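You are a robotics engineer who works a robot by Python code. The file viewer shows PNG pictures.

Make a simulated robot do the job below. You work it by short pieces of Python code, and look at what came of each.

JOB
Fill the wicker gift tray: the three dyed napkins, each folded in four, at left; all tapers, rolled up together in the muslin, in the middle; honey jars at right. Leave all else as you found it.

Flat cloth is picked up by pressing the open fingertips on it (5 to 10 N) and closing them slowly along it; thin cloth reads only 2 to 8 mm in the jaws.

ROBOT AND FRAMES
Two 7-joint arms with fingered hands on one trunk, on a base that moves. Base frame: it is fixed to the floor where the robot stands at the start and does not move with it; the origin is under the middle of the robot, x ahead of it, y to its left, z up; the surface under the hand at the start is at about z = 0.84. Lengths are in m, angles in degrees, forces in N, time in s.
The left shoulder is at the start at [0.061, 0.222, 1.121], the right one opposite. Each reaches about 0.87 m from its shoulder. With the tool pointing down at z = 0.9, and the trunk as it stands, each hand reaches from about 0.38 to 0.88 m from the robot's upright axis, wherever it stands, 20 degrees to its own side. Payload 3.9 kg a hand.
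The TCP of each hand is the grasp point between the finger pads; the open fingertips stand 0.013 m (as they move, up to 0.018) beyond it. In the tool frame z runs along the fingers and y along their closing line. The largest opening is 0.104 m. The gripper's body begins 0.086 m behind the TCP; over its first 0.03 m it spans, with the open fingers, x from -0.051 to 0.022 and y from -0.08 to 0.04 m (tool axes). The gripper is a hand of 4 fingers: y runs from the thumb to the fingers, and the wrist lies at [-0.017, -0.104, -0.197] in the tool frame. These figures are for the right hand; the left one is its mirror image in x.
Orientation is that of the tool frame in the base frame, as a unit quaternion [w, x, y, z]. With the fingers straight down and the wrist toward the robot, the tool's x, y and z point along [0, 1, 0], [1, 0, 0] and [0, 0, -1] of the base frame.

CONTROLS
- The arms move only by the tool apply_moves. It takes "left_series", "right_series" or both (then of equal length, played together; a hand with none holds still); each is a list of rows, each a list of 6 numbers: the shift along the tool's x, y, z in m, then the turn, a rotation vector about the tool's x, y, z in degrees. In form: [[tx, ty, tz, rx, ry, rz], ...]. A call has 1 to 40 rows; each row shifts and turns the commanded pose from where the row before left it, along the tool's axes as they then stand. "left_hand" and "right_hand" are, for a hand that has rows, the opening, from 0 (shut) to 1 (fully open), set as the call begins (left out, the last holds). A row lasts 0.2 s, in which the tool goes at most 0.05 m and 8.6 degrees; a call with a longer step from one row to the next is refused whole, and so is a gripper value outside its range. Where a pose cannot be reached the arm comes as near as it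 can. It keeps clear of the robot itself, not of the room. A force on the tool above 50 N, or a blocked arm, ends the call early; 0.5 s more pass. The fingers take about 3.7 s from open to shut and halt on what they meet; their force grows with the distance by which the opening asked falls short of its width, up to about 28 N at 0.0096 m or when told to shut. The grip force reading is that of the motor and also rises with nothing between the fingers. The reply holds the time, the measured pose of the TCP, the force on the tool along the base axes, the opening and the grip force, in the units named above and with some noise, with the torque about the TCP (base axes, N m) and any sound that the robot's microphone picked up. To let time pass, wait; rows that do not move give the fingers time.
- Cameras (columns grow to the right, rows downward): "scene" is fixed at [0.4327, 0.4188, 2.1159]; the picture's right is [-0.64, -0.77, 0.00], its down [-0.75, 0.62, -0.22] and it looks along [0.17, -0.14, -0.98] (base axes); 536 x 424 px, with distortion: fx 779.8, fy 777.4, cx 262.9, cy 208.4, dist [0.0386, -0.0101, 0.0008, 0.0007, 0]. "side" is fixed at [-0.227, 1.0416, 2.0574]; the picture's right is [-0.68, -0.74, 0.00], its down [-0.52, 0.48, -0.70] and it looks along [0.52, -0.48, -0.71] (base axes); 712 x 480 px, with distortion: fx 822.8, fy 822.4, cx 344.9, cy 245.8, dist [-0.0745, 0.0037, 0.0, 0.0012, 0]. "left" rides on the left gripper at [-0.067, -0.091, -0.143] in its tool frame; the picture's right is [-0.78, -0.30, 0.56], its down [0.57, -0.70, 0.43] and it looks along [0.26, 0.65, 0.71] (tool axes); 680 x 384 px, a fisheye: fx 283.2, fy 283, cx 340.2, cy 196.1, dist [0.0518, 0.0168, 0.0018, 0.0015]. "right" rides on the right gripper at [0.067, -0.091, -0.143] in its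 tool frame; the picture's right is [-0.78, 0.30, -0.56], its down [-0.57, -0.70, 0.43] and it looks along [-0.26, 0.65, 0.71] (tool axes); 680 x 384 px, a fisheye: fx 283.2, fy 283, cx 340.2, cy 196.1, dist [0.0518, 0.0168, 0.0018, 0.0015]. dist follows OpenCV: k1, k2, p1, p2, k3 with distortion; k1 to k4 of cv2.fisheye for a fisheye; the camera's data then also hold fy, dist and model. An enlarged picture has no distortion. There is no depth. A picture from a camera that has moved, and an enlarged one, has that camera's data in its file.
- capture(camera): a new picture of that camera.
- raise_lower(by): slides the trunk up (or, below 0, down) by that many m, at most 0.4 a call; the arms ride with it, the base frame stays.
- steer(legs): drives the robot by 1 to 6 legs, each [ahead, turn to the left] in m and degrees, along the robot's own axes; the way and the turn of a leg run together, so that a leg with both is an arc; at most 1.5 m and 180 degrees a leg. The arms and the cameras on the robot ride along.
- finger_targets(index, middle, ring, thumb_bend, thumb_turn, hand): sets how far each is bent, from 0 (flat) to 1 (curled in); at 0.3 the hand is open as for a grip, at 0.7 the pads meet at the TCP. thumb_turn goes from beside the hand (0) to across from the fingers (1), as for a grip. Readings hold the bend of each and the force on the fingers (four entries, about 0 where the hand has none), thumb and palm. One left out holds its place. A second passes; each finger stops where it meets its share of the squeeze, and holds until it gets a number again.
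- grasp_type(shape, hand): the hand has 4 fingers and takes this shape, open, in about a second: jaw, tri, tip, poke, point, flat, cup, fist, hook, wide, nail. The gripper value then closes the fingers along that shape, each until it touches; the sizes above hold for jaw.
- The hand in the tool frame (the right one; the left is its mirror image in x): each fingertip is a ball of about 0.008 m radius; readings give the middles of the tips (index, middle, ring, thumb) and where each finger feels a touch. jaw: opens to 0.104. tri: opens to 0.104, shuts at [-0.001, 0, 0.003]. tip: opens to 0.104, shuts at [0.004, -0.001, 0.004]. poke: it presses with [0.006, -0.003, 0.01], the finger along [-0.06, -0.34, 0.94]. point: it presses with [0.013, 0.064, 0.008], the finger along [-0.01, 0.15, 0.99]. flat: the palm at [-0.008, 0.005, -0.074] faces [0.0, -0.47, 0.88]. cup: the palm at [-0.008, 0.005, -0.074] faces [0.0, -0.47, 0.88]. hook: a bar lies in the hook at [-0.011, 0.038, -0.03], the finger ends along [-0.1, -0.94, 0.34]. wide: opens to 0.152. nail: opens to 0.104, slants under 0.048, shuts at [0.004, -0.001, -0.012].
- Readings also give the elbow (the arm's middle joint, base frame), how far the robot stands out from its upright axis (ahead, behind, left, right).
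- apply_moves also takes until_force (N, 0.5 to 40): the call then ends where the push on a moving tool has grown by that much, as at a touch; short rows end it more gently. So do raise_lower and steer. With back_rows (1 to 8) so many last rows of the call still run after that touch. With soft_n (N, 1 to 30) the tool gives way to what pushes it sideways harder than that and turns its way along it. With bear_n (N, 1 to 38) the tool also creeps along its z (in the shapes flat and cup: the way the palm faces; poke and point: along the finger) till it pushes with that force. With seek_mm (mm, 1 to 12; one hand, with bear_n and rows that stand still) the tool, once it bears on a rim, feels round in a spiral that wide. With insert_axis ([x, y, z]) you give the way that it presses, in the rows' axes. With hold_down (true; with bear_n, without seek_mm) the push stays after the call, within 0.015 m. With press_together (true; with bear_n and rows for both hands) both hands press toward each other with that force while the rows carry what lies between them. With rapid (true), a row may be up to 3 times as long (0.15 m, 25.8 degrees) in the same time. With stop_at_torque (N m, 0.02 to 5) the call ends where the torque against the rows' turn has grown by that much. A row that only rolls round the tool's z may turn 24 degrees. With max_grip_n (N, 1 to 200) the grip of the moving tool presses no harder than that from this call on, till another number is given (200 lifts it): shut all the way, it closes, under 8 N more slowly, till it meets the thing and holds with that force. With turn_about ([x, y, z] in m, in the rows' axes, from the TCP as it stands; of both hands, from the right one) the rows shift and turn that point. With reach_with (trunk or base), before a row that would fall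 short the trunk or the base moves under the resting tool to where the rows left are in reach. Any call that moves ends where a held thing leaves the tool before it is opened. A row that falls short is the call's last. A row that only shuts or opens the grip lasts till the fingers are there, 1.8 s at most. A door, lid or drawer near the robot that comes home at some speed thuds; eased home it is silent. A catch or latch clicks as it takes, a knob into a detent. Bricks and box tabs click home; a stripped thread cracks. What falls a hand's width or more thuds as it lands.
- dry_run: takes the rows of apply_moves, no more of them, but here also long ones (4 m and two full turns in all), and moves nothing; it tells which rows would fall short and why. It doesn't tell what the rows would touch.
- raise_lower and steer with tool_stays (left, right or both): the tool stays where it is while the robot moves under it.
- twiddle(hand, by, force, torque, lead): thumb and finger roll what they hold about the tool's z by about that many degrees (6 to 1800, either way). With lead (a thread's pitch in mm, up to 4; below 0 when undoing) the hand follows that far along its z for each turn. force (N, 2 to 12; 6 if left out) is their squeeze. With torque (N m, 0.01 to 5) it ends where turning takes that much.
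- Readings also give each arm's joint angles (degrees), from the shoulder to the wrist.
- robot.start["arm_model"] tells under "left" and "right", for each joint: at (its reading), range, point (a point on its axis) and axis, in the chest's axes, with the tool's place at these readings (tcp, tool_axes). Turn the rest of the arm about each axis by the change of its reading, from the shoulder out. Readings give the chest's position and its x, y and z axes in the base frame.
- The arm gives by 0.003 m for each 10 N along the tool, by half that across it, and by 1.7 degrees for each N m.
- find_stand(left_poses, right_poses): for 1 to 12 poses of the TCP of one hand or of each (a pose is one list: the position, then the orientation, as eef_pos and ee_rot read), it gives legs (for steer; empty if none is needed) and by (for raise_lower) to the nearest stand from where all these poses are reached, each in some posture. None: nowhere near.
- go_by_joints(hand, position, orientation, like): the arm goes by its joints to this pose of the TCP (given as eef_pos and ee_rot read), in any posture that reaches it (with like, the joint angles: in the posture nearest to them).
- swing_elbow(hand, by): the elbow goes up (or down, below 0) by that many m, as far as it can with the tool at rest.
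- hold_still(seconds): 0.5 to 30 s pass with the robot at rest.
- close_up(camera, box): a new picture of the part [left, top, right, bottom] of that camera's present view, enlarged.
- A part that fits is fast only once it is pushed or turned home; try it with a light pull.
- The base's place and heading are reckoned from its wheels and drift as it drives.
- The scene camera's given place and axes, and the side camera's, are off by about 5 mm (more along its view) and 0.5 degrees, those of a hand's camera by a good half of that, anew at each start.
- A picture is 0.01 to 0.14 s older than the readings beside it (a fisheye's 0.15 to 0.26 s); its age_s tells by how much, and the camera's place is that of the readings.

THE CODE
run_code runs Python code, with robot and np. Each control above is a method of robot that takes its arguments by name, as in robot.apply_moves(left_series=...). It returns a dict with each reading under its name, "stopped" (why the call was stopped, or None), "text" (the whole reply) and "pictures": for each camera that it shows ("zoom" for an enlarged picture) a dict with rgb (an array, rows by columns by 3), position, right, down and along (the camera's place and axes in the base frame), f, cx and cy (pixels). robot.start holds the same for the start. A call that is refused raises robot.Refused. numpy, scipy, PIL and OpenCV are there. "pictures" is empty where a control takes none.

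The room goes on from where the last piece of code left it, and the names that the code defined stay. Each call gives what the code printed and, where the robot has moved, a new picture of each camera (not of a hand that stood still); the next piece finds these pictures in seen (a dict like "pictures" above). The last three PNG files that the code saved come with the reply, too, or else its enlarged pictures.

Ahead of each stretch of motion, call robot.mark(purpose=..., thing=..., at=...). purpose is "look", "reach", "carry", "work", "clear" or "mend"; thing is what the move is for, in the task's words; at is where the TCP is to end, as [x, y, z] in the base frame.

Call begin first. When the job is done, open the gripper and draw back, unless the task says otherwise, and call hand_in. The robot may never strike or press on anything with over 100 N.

Request:
begin()

```text
The code runs in /workdir/runs/start0.
time: 0.0
left_eef_pos: [0.3474, 0.5145, 1.047]
left_ee_rot: [0.0, 0.705, 0.709, -0.003]
left_contact_force: [0.0, 0.0, 0.0]
left_torque: [0.0, 0.0, 0.0]
left_opening: 0.1038
left_finger_force: 0.0
left_shape: jaw
left_bend: [0.3, 0.3, 0.3, 0.3, 0.98]
left_finger forces: [0.1, 0.0, 0.0, 0.0, 0.0, 0.0]
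left_fingertips: [[-0.0117, 0.0586, 0.0035], [0.0105, 0.06, 0.0043], [0.0356, 0.0601, -0.0001], [-0.0005, -0.0603, 0.0017]]
left_joint angles: [-26.1, 59.0, 63.2, 129.3, 83.5, -96.3, 6.9]
left_elbow: [-0.0141, 0.48, 1.0079]
right_eef_pos: [0.5028, 0.0364, 1.0209]
right_ee_rot: [-0.001, 0.706, 0.708, 0.0]
right_contact_force: [0.0, 0.0, 0.0]
right_torque: [0.0, 0.0, 0.0]
right_opening: 0.1038
right_finger_force: 0.1
right_shape: jaw
right_bend: [0.3, 0.3, 0.3, 0.3, 0.98]
right_finger forces: [0.1, 0.0, 0.0, 0.0, 0.0, 0.1]
right_fingertips: [[0.012, 0.059, 0.003], [-0.0113, 0.0602, 0.0033], [-0.0347, 0.0589, -0.0002], [0.0004, -0.0595, 0.0012]]
right_joint angles: [89.7, 45.0, -61.2, 104.8, -115.3, 92.4, -104.6]
right_elbow: [0.3588, -0.3197, 1.1839]
trunk travel left (down, up): [-0.572, 0.368]
robot x, y, heading: [-0.0, 0.0014, 0.1]
stands out: [0.58, 0.24, 0.57, 0.38]
chest position: [0.0004, 0.0003, 1.1189]
chest axes: [[1.0, 0.0, -0.0002], [0.0, 1.0, -0.0002], [0.0002, 0.0002, 1.0]]
at 0 s; pictures: scene, right, left, side
```

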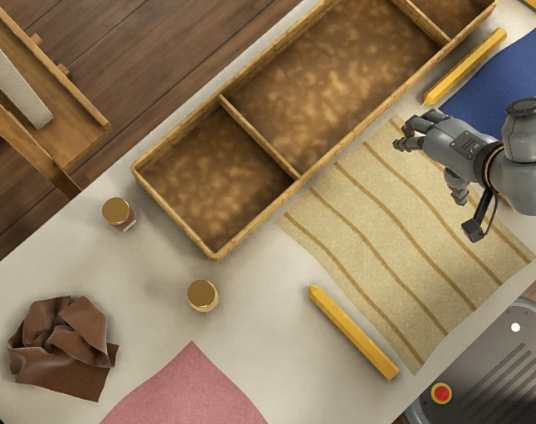

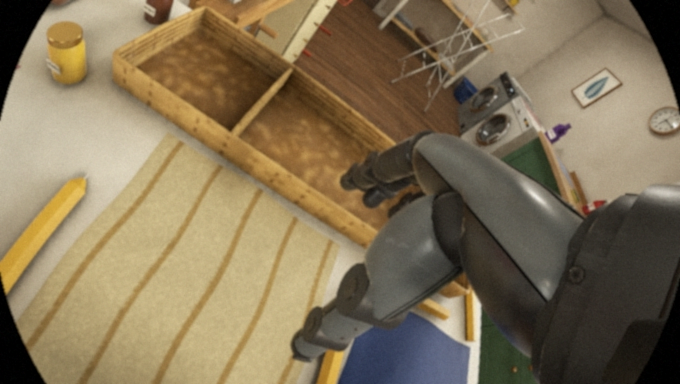

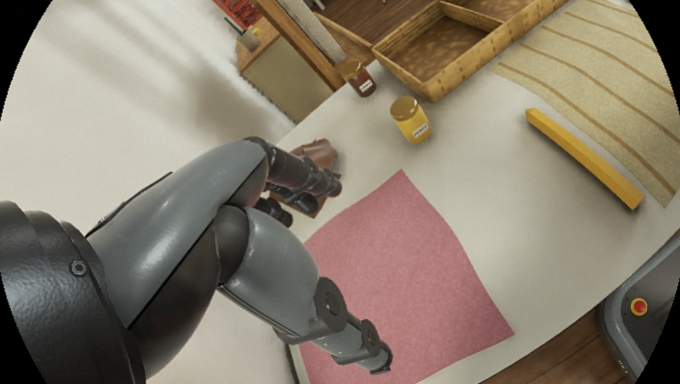

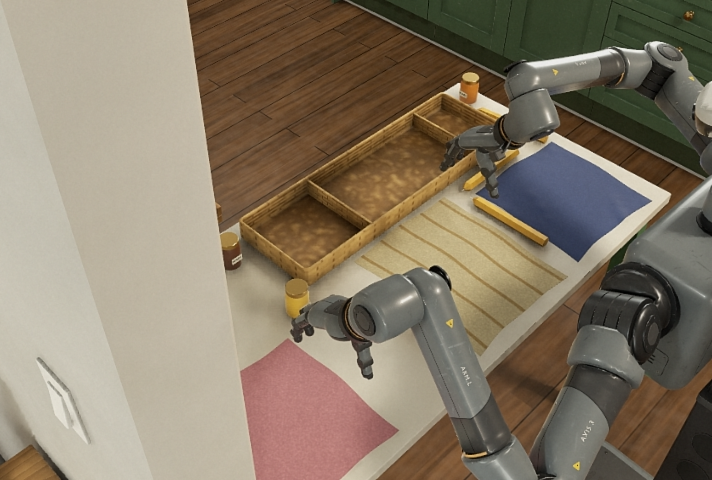

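```python
import numpy as np, cv2, os
from PIL import Image
print(robot.start.keys())
for k,v in robot.start['pictures'].items():
    print(k,{a:(b if a!='rgb' else b.shape) for a,b in v.items()})
print(robot.start['arm_model'])
def save(name,rgb,s=1):
    im=Image.fromarray(rgb.astype(np.uint8))
    if s!=1: im=im.resize((int(im.width*s),int(im.height*s)),Image.LANCZOS)
    im.save(name)
P=robot.start['pictures']
save('a.png',P['scene']['rgb'],2.4)
save('b.png',P['side']['rgb'],2)
print(os.getcwd())
```

```text
dict_keys(['stopped', 'text', 'time', 'left_eef_pos', 'left_ee_rot', 'left_contact_force', 'left_torque', 'left_opening', 'left_finger_force', 'left_shape', 'left_bend', 'left_finger forces', 'left_fingertips', 'left_joint angles', 'left_elbow', 'right_eef_pos', 'right_ee_rot', 'right_contact_force', 'right_torque', 'right_opening', 'right_finger_force', 'right_shape', 'right_bend', 'right_finger forces', 'right_fingertips', 'right_joint angles', 'right_elbow', 'trunk travel left (down, up)', 'robot x, y, heading', 'stands out', 'chest position', 'chest axes', 'pictures', 'arm_model'])
scene {'position': array([0.4327, 0.4188, 2.1159]), 'right': array([-0.6394, -0.7689,  0.    ]), 'down': array([-0.7507,  0.6242, -0.2165]), 'along': array([ 0.1664, -0.1384, -0.9763]), 'f': 779.8, 'cx': 262.9, 'cy': 208.4, 'fy': 777.4, 'dist': array([ 0.0386, -0.0101,  0.0008,  0.0007,  0.    ]), 'model': 'radial', 'age_s': 0.034, 'rgb': (424, 536, 3)}
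right {'position': array([0.4119, 0.1017, 1.1635]), 'right': array([ 0.2991, -0.7755,  0.556 ]), 'down': array([-0.7006, -0.574 , -0.4239]), 'along': array([ 0.6479, -0.2628, -0.715 ]), 'f': 283.2, 'cx': 340.2, 'cy': 196.1, 'fy': 283.0, 'dist': array([0.0518, 0.0168, 0.0018, 0.0015]), 'model': 'fisheye', 'age_s': 0.2, 'rgb': (384, 680, 3)}
left {'position': array([0.2582, 0.4482, 1.1893]), 'right': array([-0.295 , -0.7803, -0.5514]), 'down': array([-0.7052,  0.5671, -0.4254]), 'along': array([ 0.6446,  0.2635, -0.7176]), 'f': 283.2, 'cx': 340.2, 'cy': 196.1, 'fy': 283.0, 'dist': array([0.0518, 0.0168, 0.0018, 0.0015]), 'model': 'fisheye', 'age_s': 0.18, 'rgb': (384, 680, 3)}
side {'position': array([-0.227 ,  1.0416,  2.0574]), 'right': array([-0.6769, -0.736 ,  0.    ]), 'down': array([-0.5229,  0.4809, -0.7038]), 'along': array([ 0.518 , -0.4764, -0.7104]), 'f': 822.8, 'cx': 344.9, 'cy': 245.8, 'fy': 822.4, 'dist': array([-0.0745,  0.0037,  0.    ,  0.0012,  0.    ]), 'model': 'radial', 'age_s': 0.037, 'rgb': (480, 712, 3)}
{'left': {'at': [-26.11, 58.95, 63.17, 129.32, 83.48, -96.34, 6.9], 'range': [[-66.0, 170.0], [-23.0, 147.0], [-147.0, 147.0], [2.0, 144.0], [-164.0, 164.0], [-115.0, 115.0], [-172.0, 172.0]], 'point': [[0.0698, 0.1534, 0.0001], [0.0608, 0.2223, 0.0021], [0.0323, 0.2946, -0.0363], [-0.0143, 0.4795, -0.1106], [0.0697, 0.4965, -0.0368], [0.2431, 0.5314, 0.1251], [0.2761, 0.5313, 0.0811]], 'axis': [[0.0, -0.9553, -0.2957], [0.898, 0.1301, -0.4203], [0.3282, -0.8343, 0.4429], [0.6691, -0.1257, -0.7325], [-0.7238, 0.1134, -0.6806], [-0.0916, -0.9935, -0.0681], [-0.5997, 0.0004, 0.8002]], 'slides': [False, False, False, False, False, False, False], 'tcp': [0.3471, 0.5143, -0.0716], 'tool_axes': [[-0.0045, 1.0, -0.004], [1.0, 0.0045, -0.0026], [-0.0026, -0.004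, -1.0]]}, 'right': {'at': [89.68, 45.03, -61.2, 104.79, -115.28, 92.43, -104.57], 'range': [[-66.0, 170.0], [-23.0, 147.0], [-147.0, 147.0], [2.0, 144.0], [-164.0, 164.0], [-115.0, 115.0], [-172.0, 172.0]], 'point': [[0.0698, -0.1537, 0.0001], [0.0904, -0.2172, 0.0196], [0.1671, -0.256, 0.0311], [0.3583, -0.3204, 0.0649], [0.4057, -0.2211, 0.091], [0.3981, 0.0185, 0.0987], [0.4312, 0.0187, 0.0547]], 'axis': [[0.0, -0.9554, 0.2954], [-0.0055, -0.2954, -0.9554], [0.8842, -0.4476, 0.1333], [-0.2202, -0.1478, 0.9642], [0.1726, 0.967, 0.1876], [-0.7741, 0.2509, -0.5813], [0.6013, 0.004, -0.799]], 'slides': [False, False, False, False, False, False, False], 'tcp': [0.5024, 0.0361, -0.0979], 'tool_axes': [[-0.0029, 1.0, 0.0028], [1.0, 0.0029, -0.0007], [-0.0007, 0.0028, -1.0]]}}
/workdir/runs/start0
at 0 s; pictures: a.png, b.png
```

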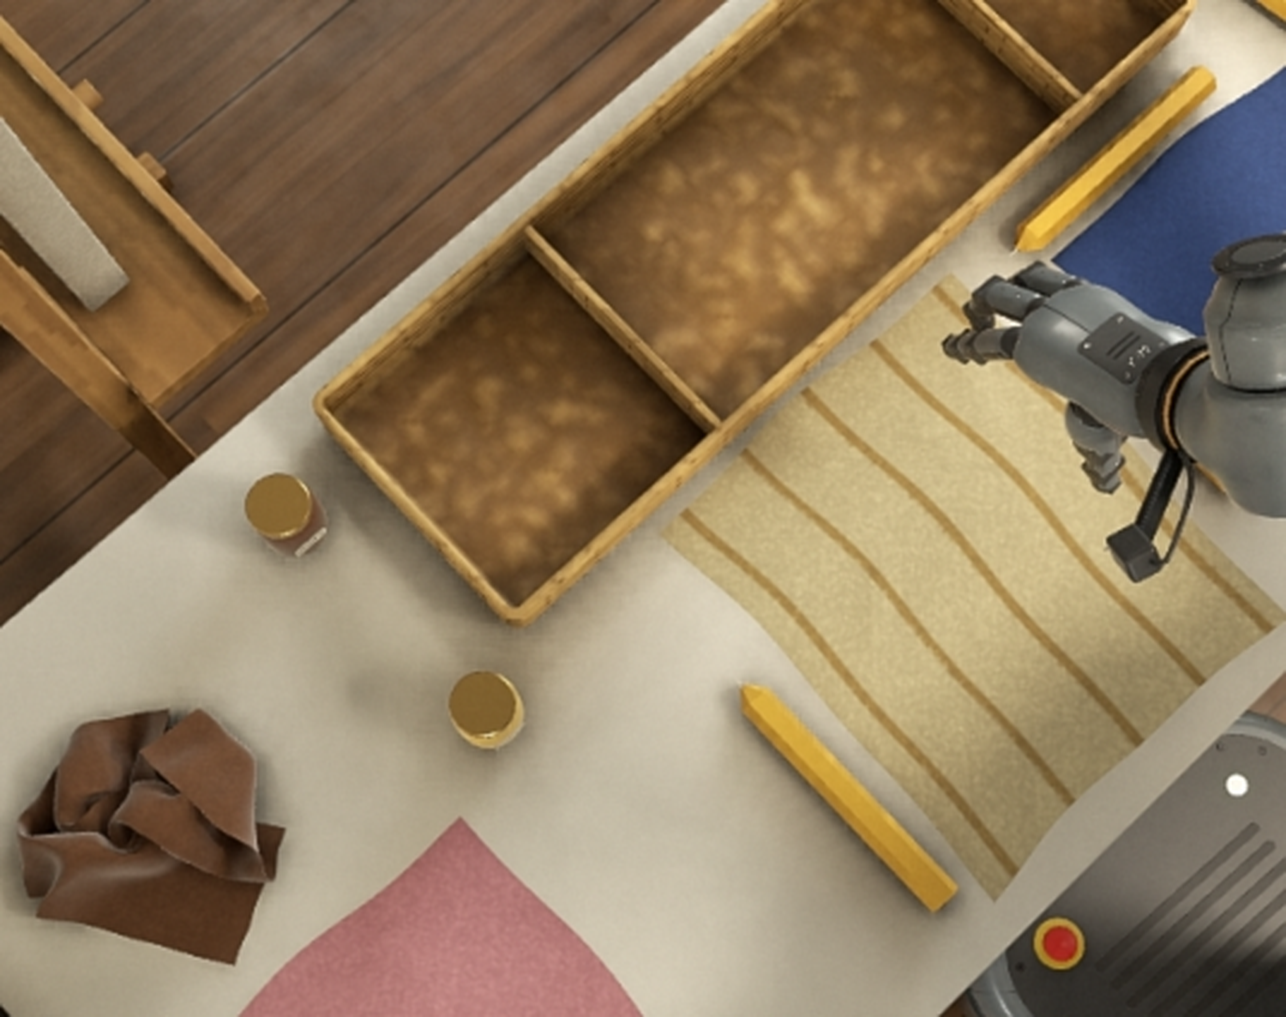

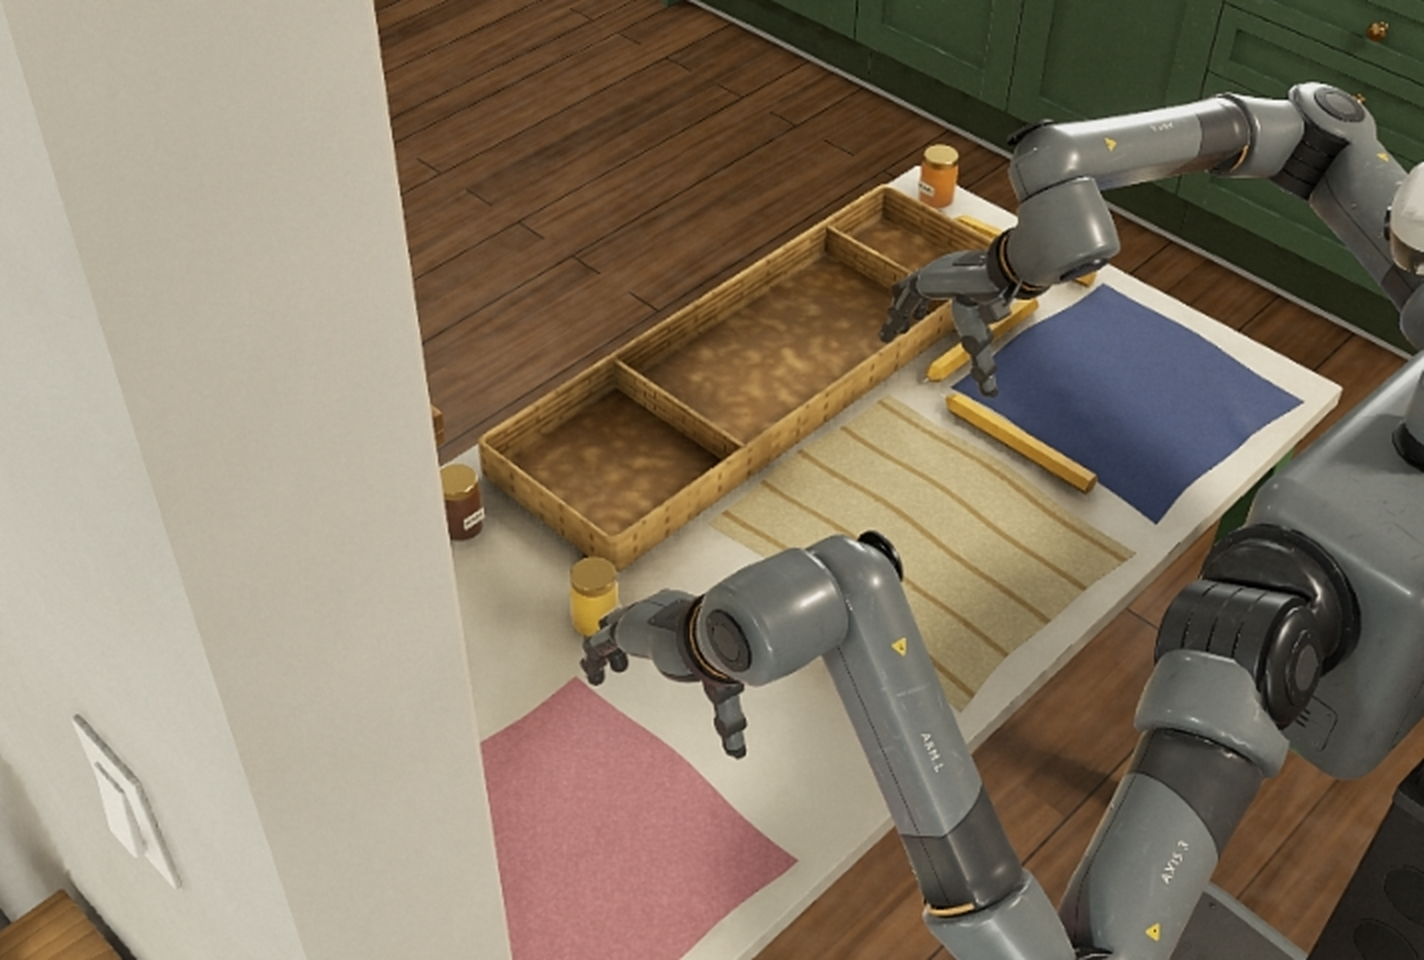

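```python
r=robot.close_up(camera='side',box=[440,60,580,170]); z1=r['pictures']['zoom']; print(z1['rgb'].shape, {k:v for k,v in z1.items() if k!='rgb'}); save('a.png',z1['rgb'])
r=robot.close_up(camera='side',box=[205,215,325,325]); z2=r['pictures']['zoom']; save('b.png',z2['rgb'])
r=robot.close_up(camera='left',box=[330,45,460,150]); z3=r['pictures']['zoom']; save('c.png',z3['rgb'])
```

```text
(481, 712, 3) {'position': array([-0.227 ,  1.0416,  2.0574]), 'right': array([-0.6769, -0.736 ,  0.    ]), 'down': array([-0.5229,  0.4809, -0.7038]), 'along': array([ 0.518 , -0.4764, -0.7104]), 'f': 3544.5, 'cx': -360.0, 'cy': 808.2, 'age_s': 0.037}
at 0 s; pictures: a.png, b.png, c.png
```

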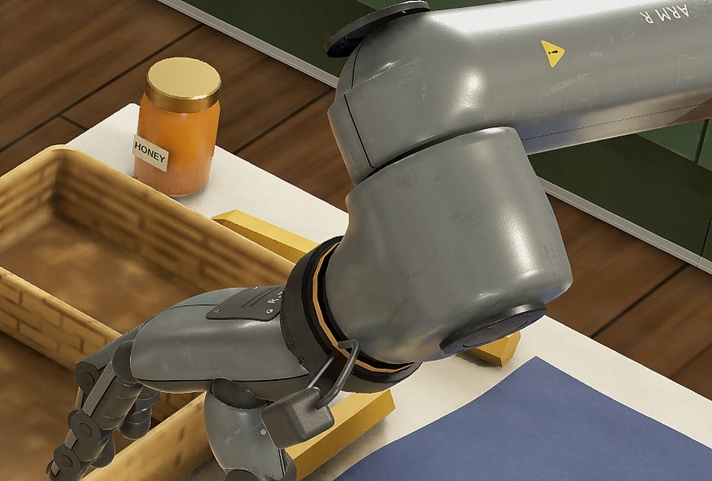

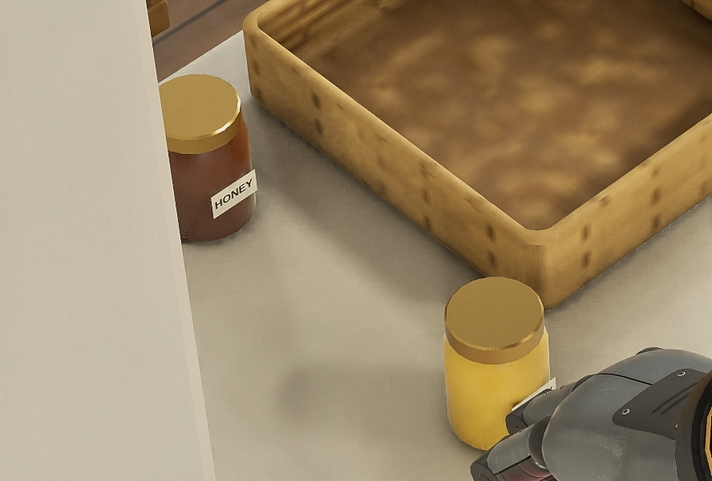

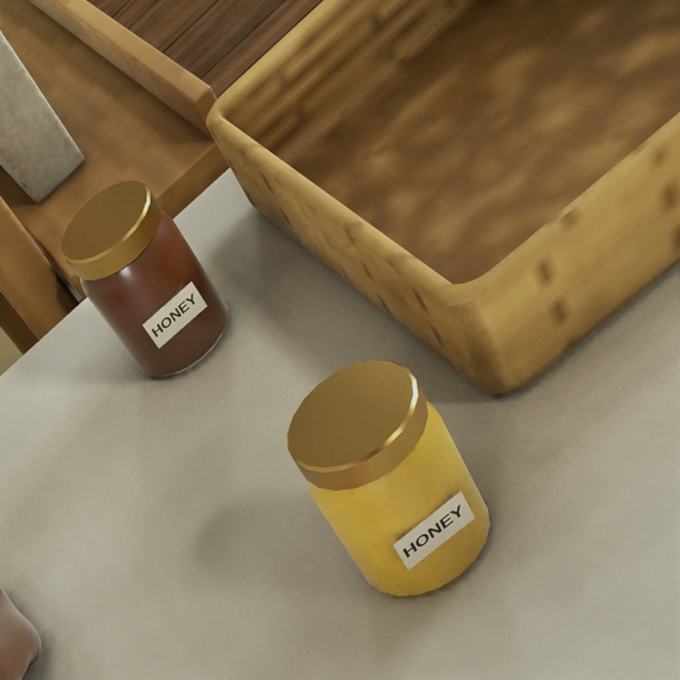

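```python
from scipy.spatial.transform import Rotation as Rot
def camR(c): return np.array([c['right'],c['down'],c['along']],float)
def proj(c,X):
    X=np.atleast_2d(np.array(X,float)); p=(X-c['position'])@camR(c).T
    f=c['f']; fy=c.get('fy',f); d=c.get('dist',None); m=c.get('model',None)
    if m=='fisheye':
        r=np.hypot(p[:,0],p[:,1]); th=np.arctan2(r,p[:,2]); t2=th*th
        td=th*(1+d[0]*t2+d[1]*t2**2+d[2]*t2**3+d[3]*t2**4)
        s=td/np.maximum(r,1e-9); x=p[:,0]*s; y=p[:,1]*s
        bad=th>1.5
    else:
        x=p[:,0]/p[:,2]; y=p[:,1]/p[:,2]; bad=p[:,2]<=0
        if d is not None:
            r2=x*x+y*y; k=1+d[0]*r2+d[1]*r2**2+d[4]*r2**3
            bad=bad|(r2>1.0)
            x,y=x*k+2*d[2]*x*y+d[3]*(r2+2*x*x), y*k+d[2]*(r2+2*y*y)+2*d[3]*x*y
    uv=np.stack([f*x+c['cx'],fy*y+c['cy']],1); uv[bad]=-1e4
    return uv
def ray(c,u,v):
    f=c['f']; fy=c.get('fy',f); d=c.get('dist',None); m=c.get('model',None)
    x=(u-c['cx'])/f; y=(v-c['cy'])/fy
    if m=='fisheye':
        td=np.hypot(x,y); th=td
        for _ in range(30):
            t2=th*th; th=td/(1+d[0]*t2+d[1]*t2**2+d[2]*t2**3+d[3]*t2**4)
        p=np.array([x/max(td,1e-9)*np.sin(th),y/max(td,1e-9)*np.sin(th),np.cos(th)])
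    else:
        if d is not None:
            q=cv2.undistortPoints(np.array([[[x,y]]],float),np.eye(3),np.array(d,float))[0,0]; x,y=q
        p=np.array([x,y,1.]); p/=np.linalg.norm(p)
    return camR(c).T@p
def onz(c,u,v,z=0.84):
    d=ray(c,u,v); return c['position']+d*(z-c['position'][2])/d[2]
def tri(*obs):
    A=np.zeros((3,3));b=np.zeros(3);L=[]
    for c,u,v in obs:
        d=ray(c,u,v); M=np.eye(3)-np.outer(d,d); A+=M; b+=M@c['position']; L.append((M,c['position']))
    X=np.linalg.solve(A,b); return X,[round(float(np.linalg.norm(M@(X-p))),4) for M,p in L]
def ortho(c,xr=(0.1,1.0),yr=(-0.75,0.95),z=0.84,ppm=900,grid=0.1,name=None):
    xs=np.arange(xr[1],xr[0],-1/ppm); ys=np.arange(yr[1],yr[0],-1/ppm)
    Y,X=np.meshgrid(ys,xs); pts=np.stack([X.ravel(),Y.ravel(),np.full(X.size,z)],1)
    uv=proj(c,pts).astype(np.float32)
    im=cv2.remap(np.ascontiguousarray(c['rgb'].astype(np.uint8)),uv[:,0].reshape(X.shape),uv[:,1].reshape(X.shape),cv2.INTER_CUBIC)
    if grid:
        ov=im.copy()
        for x in np.arange(np.ceil(xr[0]/grid-1e-6)*grid,xr[1],grid):
            r=int(round((xr[1]-x)*ppm)); cv2.line(ov,(0,r),(im.shape[1],r),(0,255,255),1)
        for y in np.arange(np.ceil(yr[0]/grid-1e-6)*grid,yr[1],grid):
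            r=int(round((yr[1]-y)*ppm)); cv2.line(ov,(r,0),(r,im.shape[0]),(0,255,255),1)
        im=cv2.addWeighted(im,0.7,ov,0.3,0)
        for x in np.arange(np.ceil(xr[0]/grid-1e-6)*grid,xr[1],grid):
            r=int(round((xr[1]-x)*ppm)); cv2.putText(im,'%.2f'%x,(2,r-2),cv2.FONT_HERSHEY_SIMPLEX,0.4,(255,0,0),1,cv2.LINE_AA)
        for y in np.arange(np.ceil(yr[0]/grid-1e-6)*grid,yr[1],grid):
            r=int(round((yr[1]-y)*ppm)); cv2.putText(im,'%.2f'%y,(r+2,12),cv2.FONT_HERSHEY_SIMPLEX,0.4,(255,0,0),1,cv2.LINE_AA)
    if name: save(name,im)
    return im
np.set_printoptions(precision=4,suppress=True,linewidth=200)
ortho(P['scene'],name='a.png'); ortho(P['side'],name='b.png'); 
a=ortho(P['left'],ppm=600);b=ortho(P['right'],ppm=600); save('c.png',np.vstack([a,b]))
```

```text
at 0 s; pictures: a.png, b.png, c.png
```

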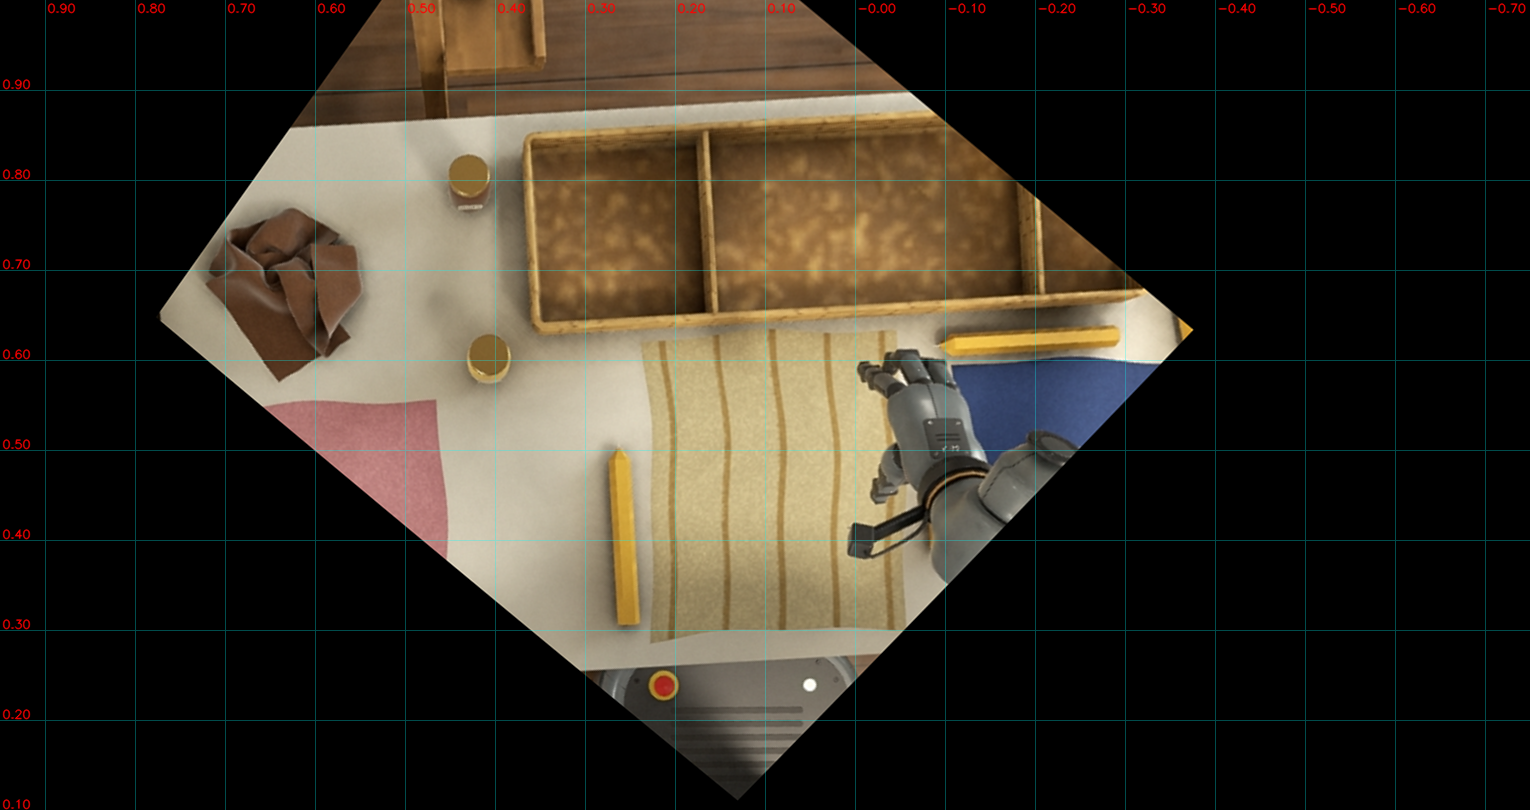

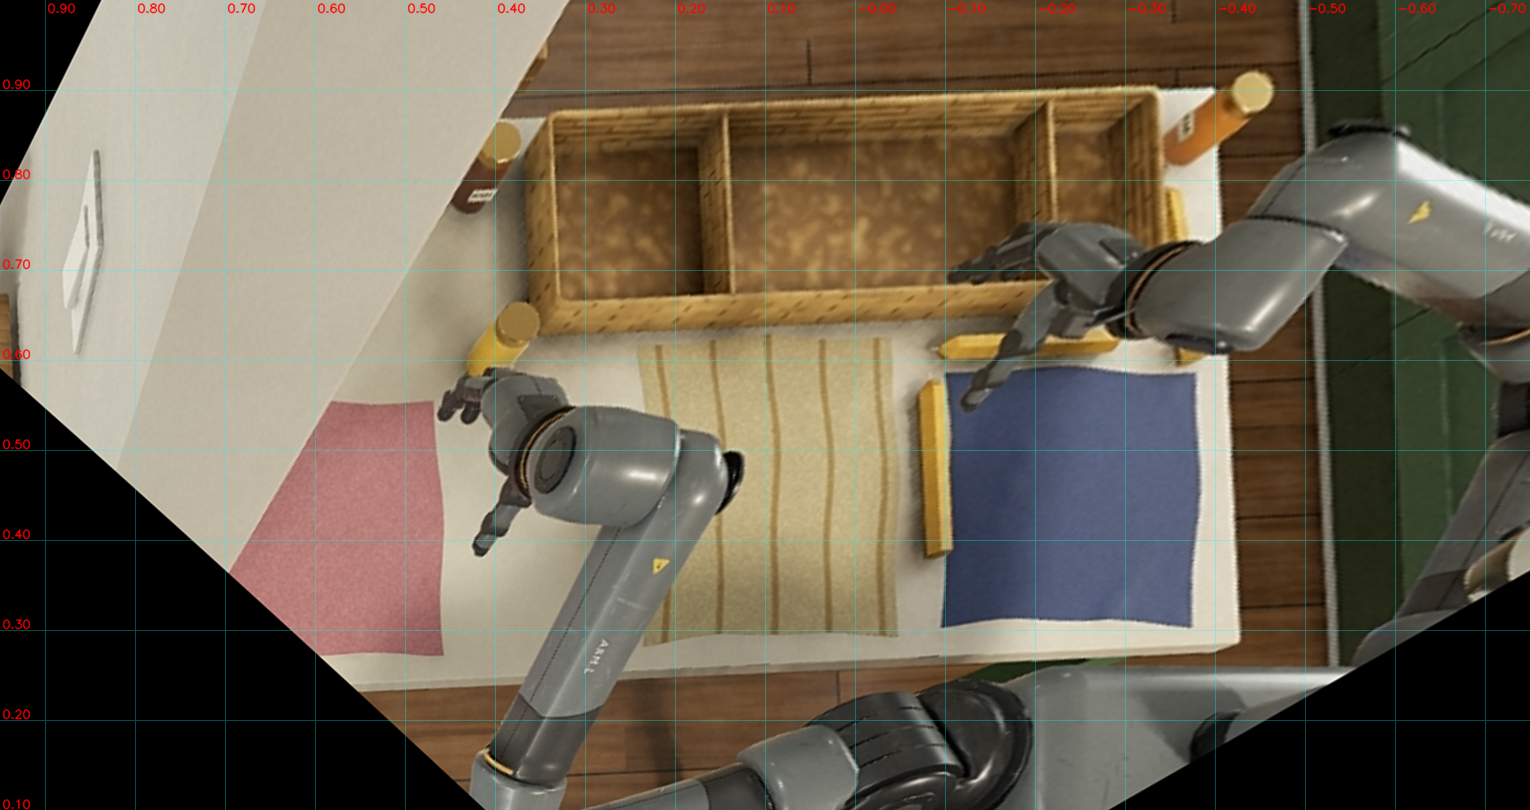

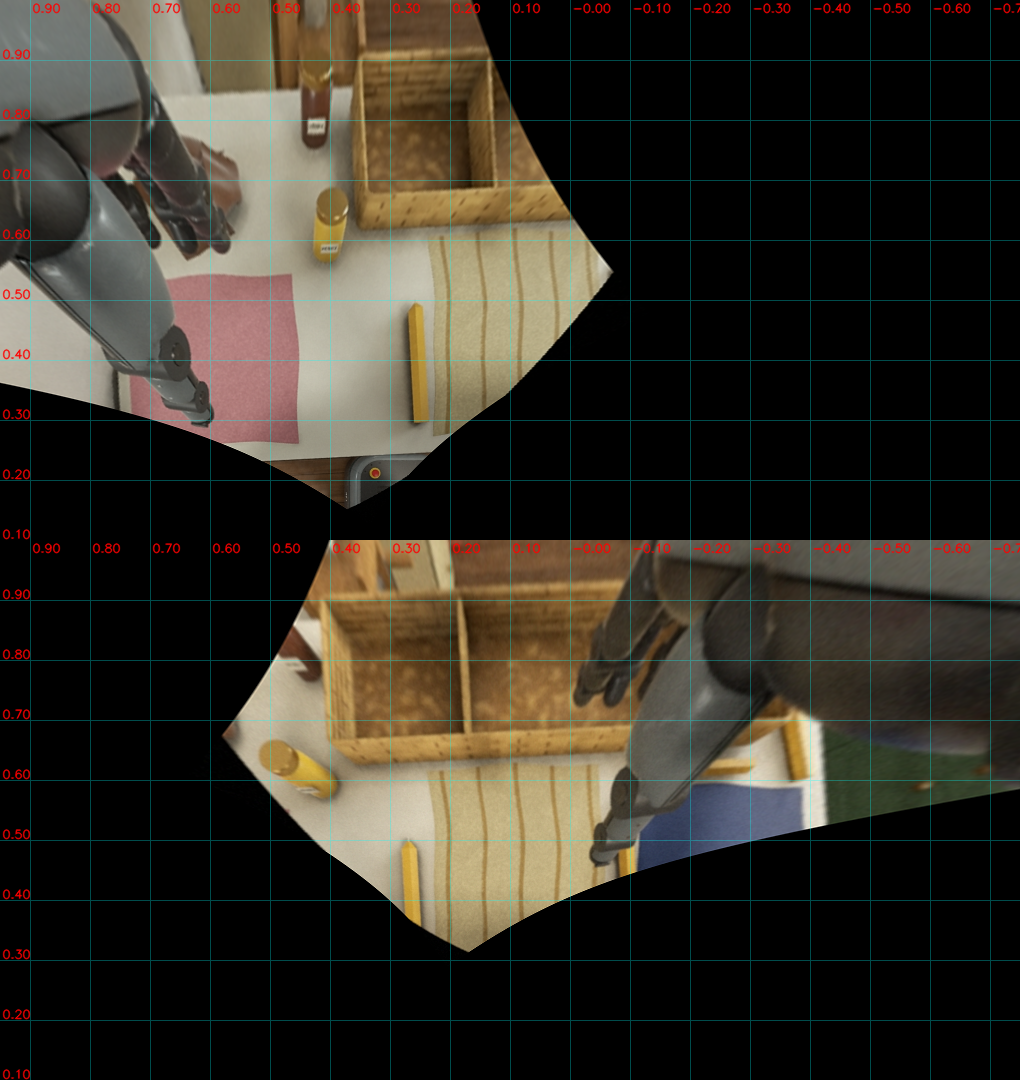

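```python
import time
def zoom(cam,box,name=None,s=1):
    r=robot.close_up(camera=cam,box=list(box)); z=r['pictures']['zoom']
    if name: save(name,z['rgb'],s)
    return z
save('a.png',P['left']['rgb'],2.2)
save('b.png',P['right']['rgb'],2.2)
zb=zoom('scene',[0,280,130,410],'c.png',2)
```

```text
at 0 s; pictures: a.png, b.png, c.png
```

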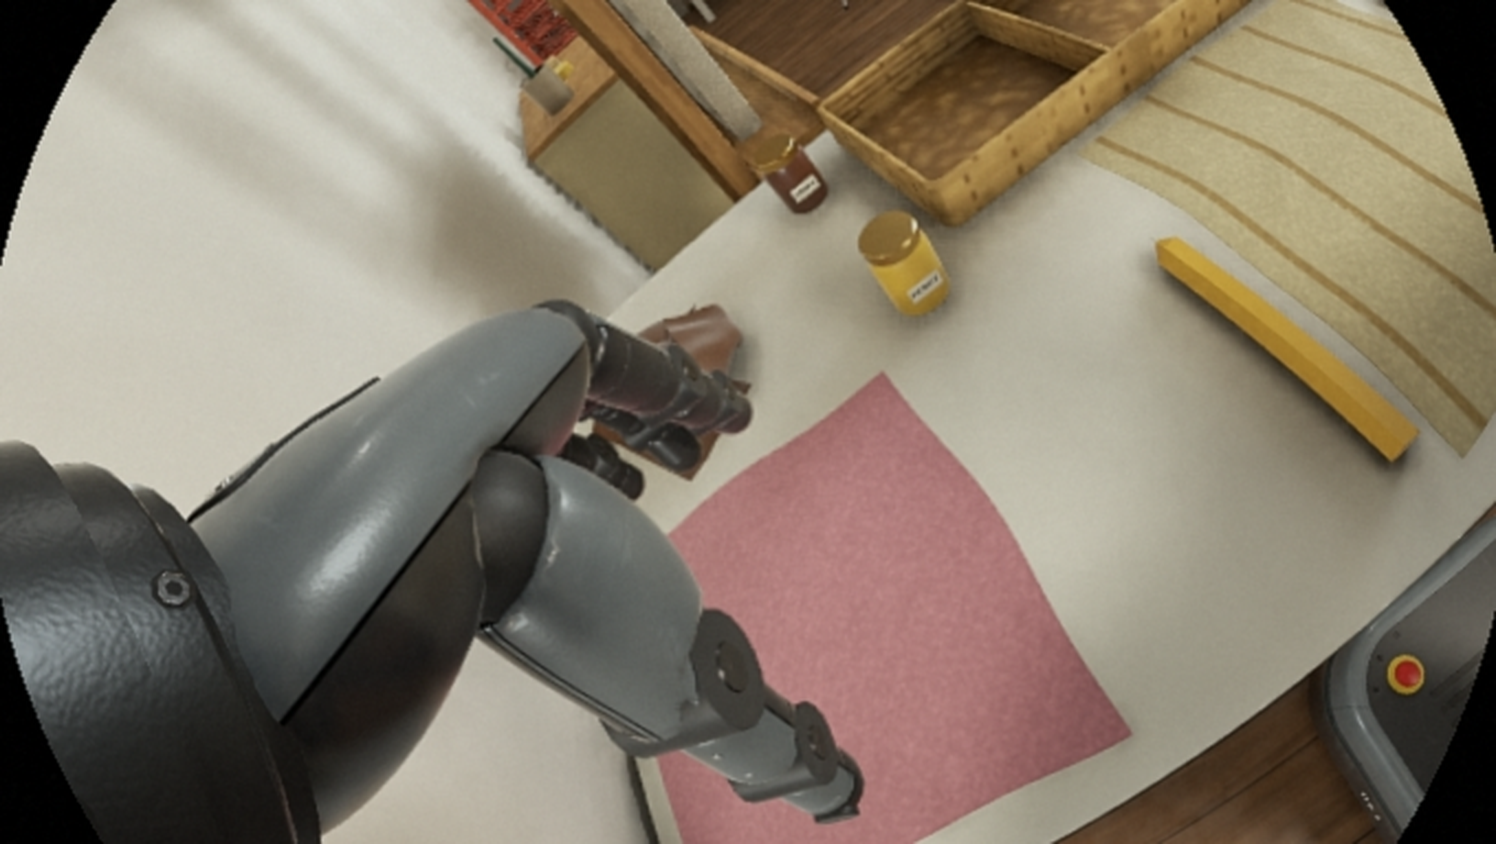

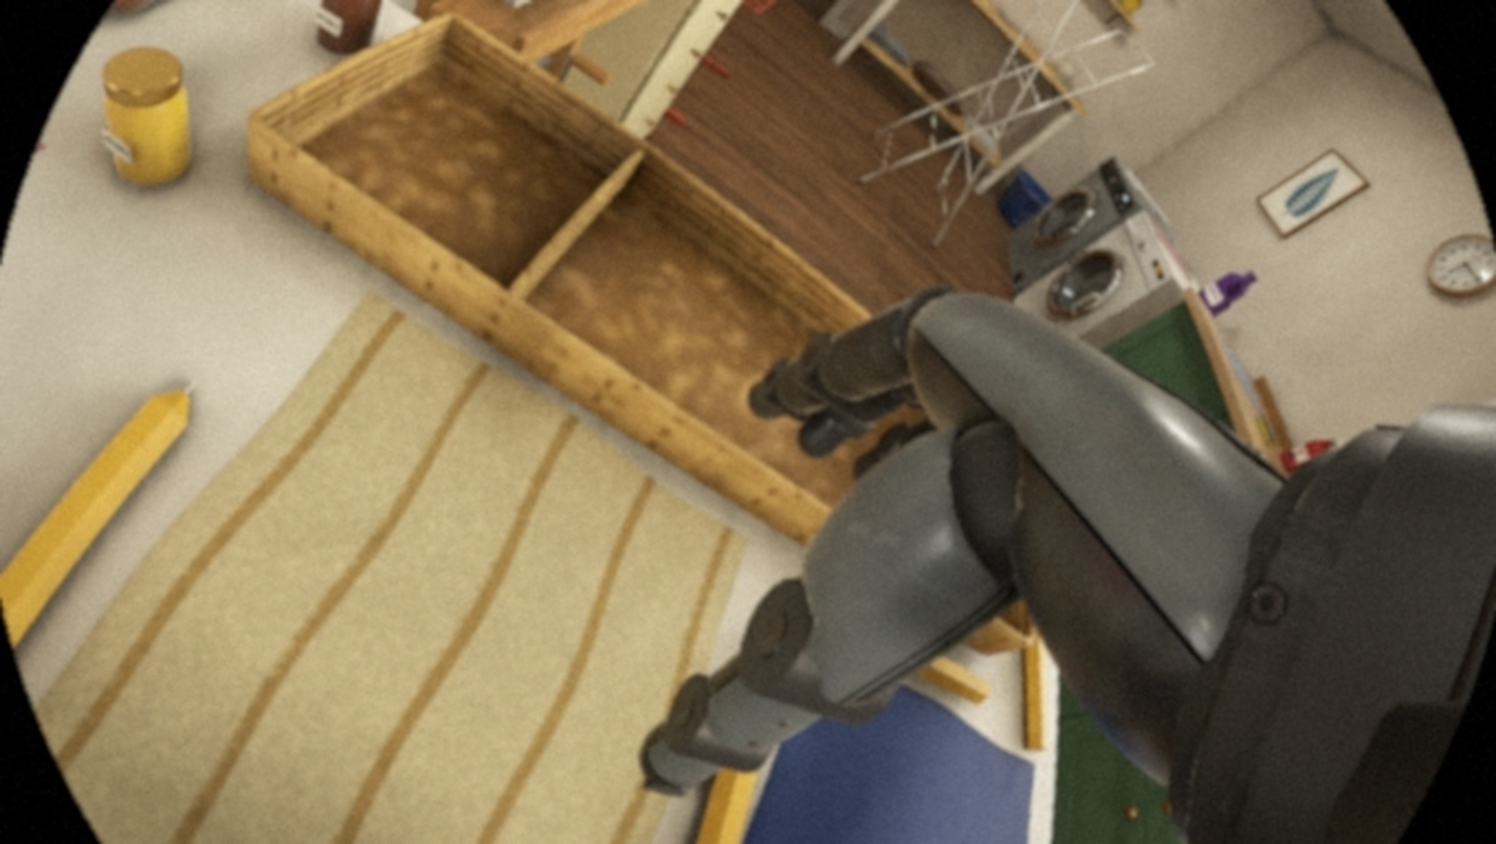

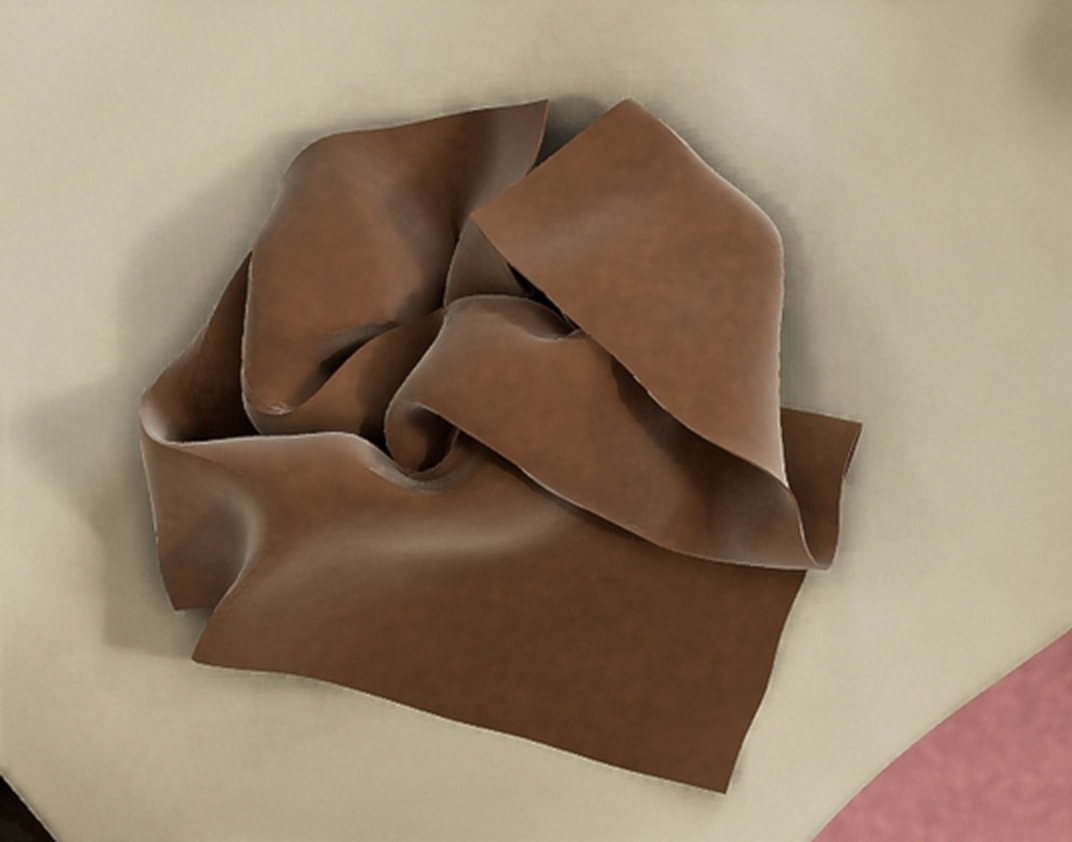

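```python
zt1=zoom('scene',[300,275,410,385],'a.png',2)
zt2=zoom('left',[570,160,660,230],'b.png',1.5)
zt3=zoom('side',[455,140,565,255],'c.png',1.5)
print(zt1['rgb'].shape,zt2['rgb'].shape,zt3['rgb'].shape)
```

```text
(421, 536, 3) (680, 680, 3) (481, 712, 3)
at 0 s; pictures: a.png, b.png, c.png
```

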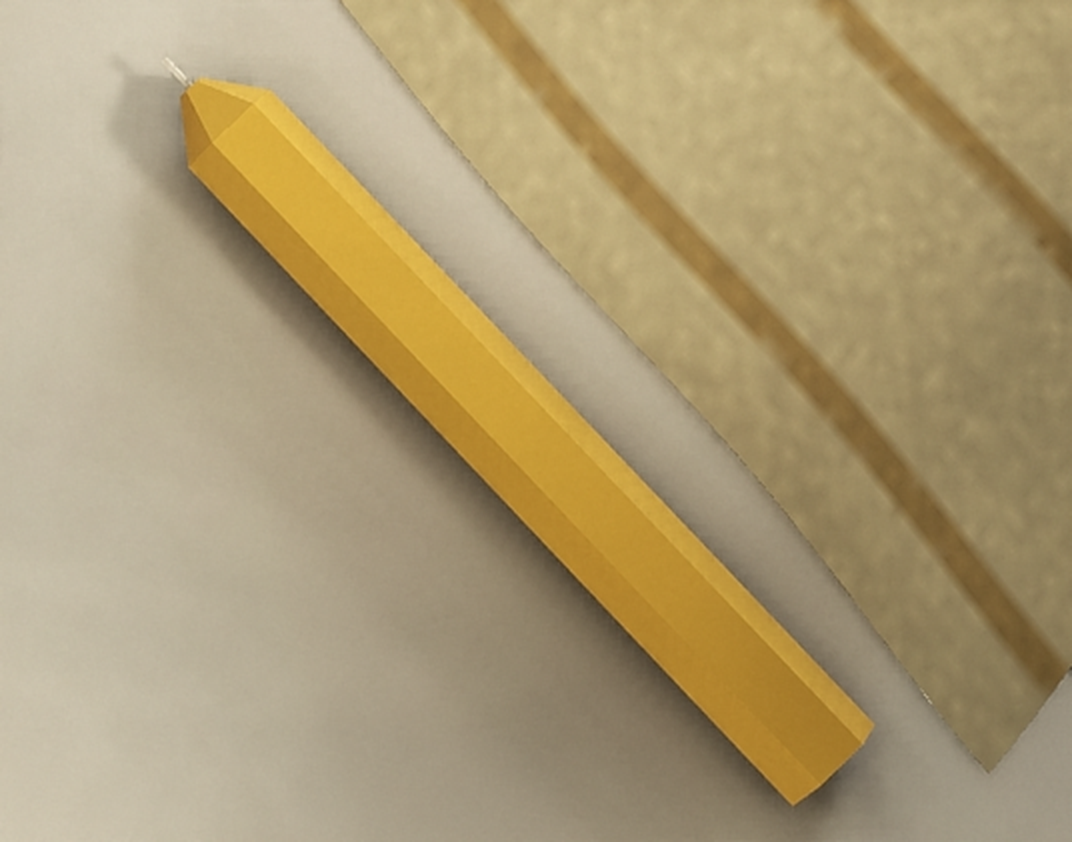

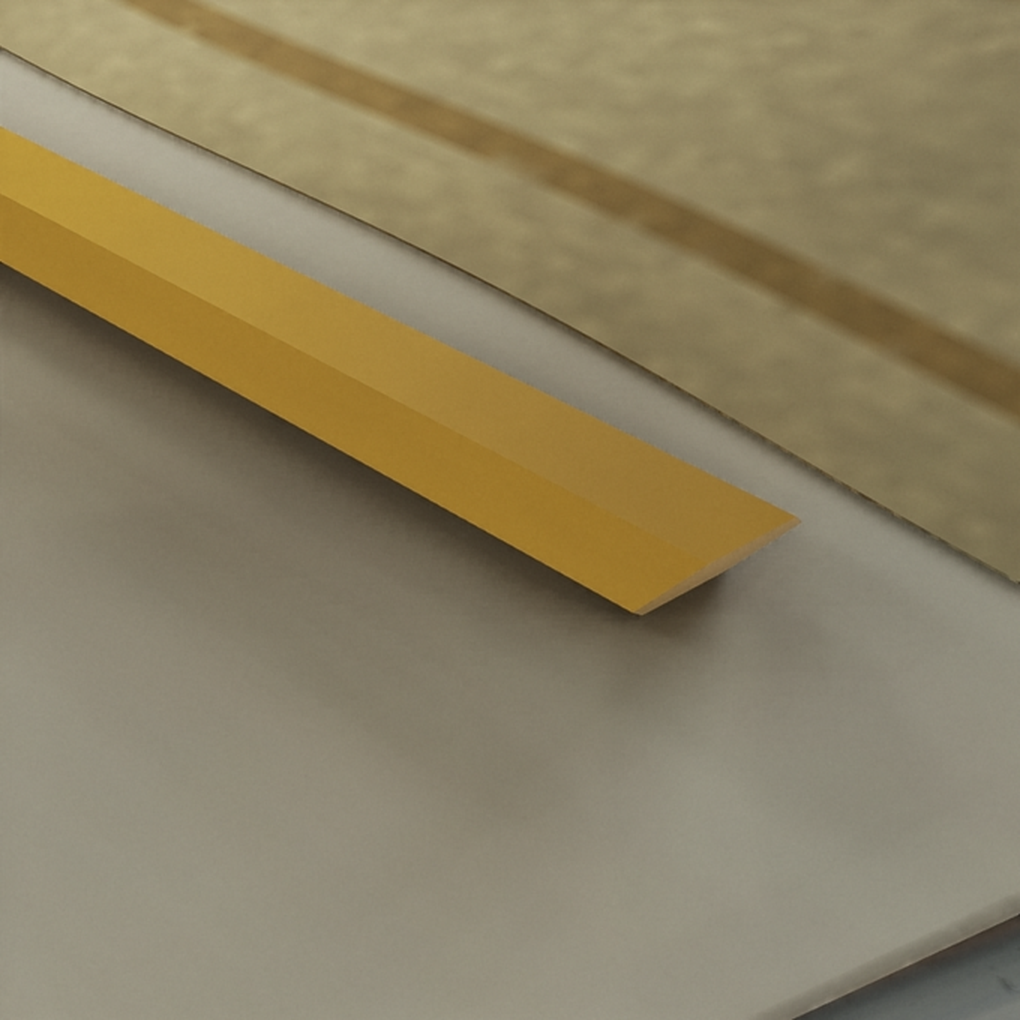

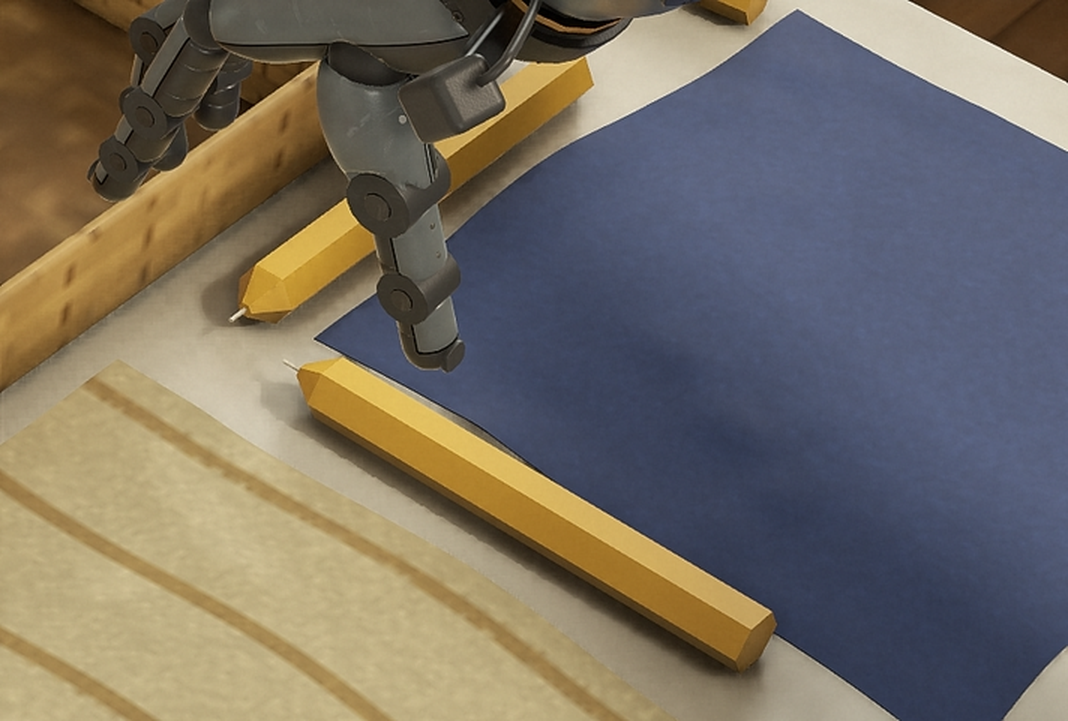

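```python
def zoom_at(cam,X,half=0.03,base=None):
    c=base if base is not None else (seen[cam] if cam in globals().get('seen',{}) else P[cam])
    X=np.array(X,float)
    pts=[X+np.array([a,b,0])*half for a in(-1,1) for b in(-1,1)]
    uv=proj(c,pts); H,W=c['rgb'].shape[:2]
    cu,cv=proj(c,X)[0]
    if not(0<=cu<W and 0<=cv<H): return None
    l,t=uv.min(0); r,b=uv.max(0)
    box=[int(max(0,l)),int(max(0,t)),int(min(W,r+1)),int(min(H,b+1))]
    return zoom(cam,box)
def patch(z,X,half=0.02,ppm=6000,label=''):
    n=int(2*half*ppm)
    if z is None: return np.zeros((n,n,3),np.uint8)
    s=(half-(np.arange(n)+.5)/ppm)
    Y,Xg=np.meshgrid(X[1]+s,X[0]+s); pts=np.stack([Xg.ravel(),Y.ravel(),np.full(Xg.size,X[2])],1)
    uv=proj(z,pts).astype(np.float32)
    im=cv2.remap(np.ascontiguousarray(z['rgb'].astype(np.uint8)),uv[:,0].reshape(n,n),uv[:,1].reshape(n,n),cv2.INTER_CUBIC)
    ov=im.copy()
    k=int(half/0.01+1e-6)
    for i in range(-k,k+1):
        r=int(round(n/2+i*0.01*ppm)); col=(255,0,0) if i==0 else (0,255,255)
        cv2.line(ov,(0,r),(n,r),col,1); cv2.line(ov,(r,0),(r,n),col,1)
    im=cv2.addWeighted(im,0.7,ov,0.3,0)
    cv2.putText(im,label,(2,12),cv2.FONT_HERSHEY_SIMPLEX,0.4,(0,0,255),1,cv2.LINE_AA)
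    cv2.rectangle(im,(0,0),(n-1,n-1),(0,0,0),1)
    return im
LM={'mFL':(0.62,0.237,0.841),'mFR':(0.628,-0.044,0.841),'mNL':(0.285,0.23,0.841),'mNR':(0.298,-0.05,0.841),'pFR':(0.552,0.467,0.841),'pNR':(0.27,0.456,0.841),
'bFL':(0.59,-0.103,0.841),'bFR':(0.587,-0.38,0.841),'bNL':(0.305,-0.095,0.841),'bNR':(0.304,-0.373,0.841),'brA':(0.575,0.638,0.841)}
cams=['scene','side','left','right']
Z={}
for k,X in LM.items():
    for c in cams: Z[k,c]=zoom_at(c,X,0.03,P[c])
keys=list(LM)
for nm,ks in (('a.png',keys[:6]),('b.png',keys[6:])):
    save(nm,np.vstack([np.hstack([patch(Z[k,c],LM[k],label=k+' '+c) for k in ks]) for c in cams]))
```

```text
at 0 s; pictures: a.png, b.png
```

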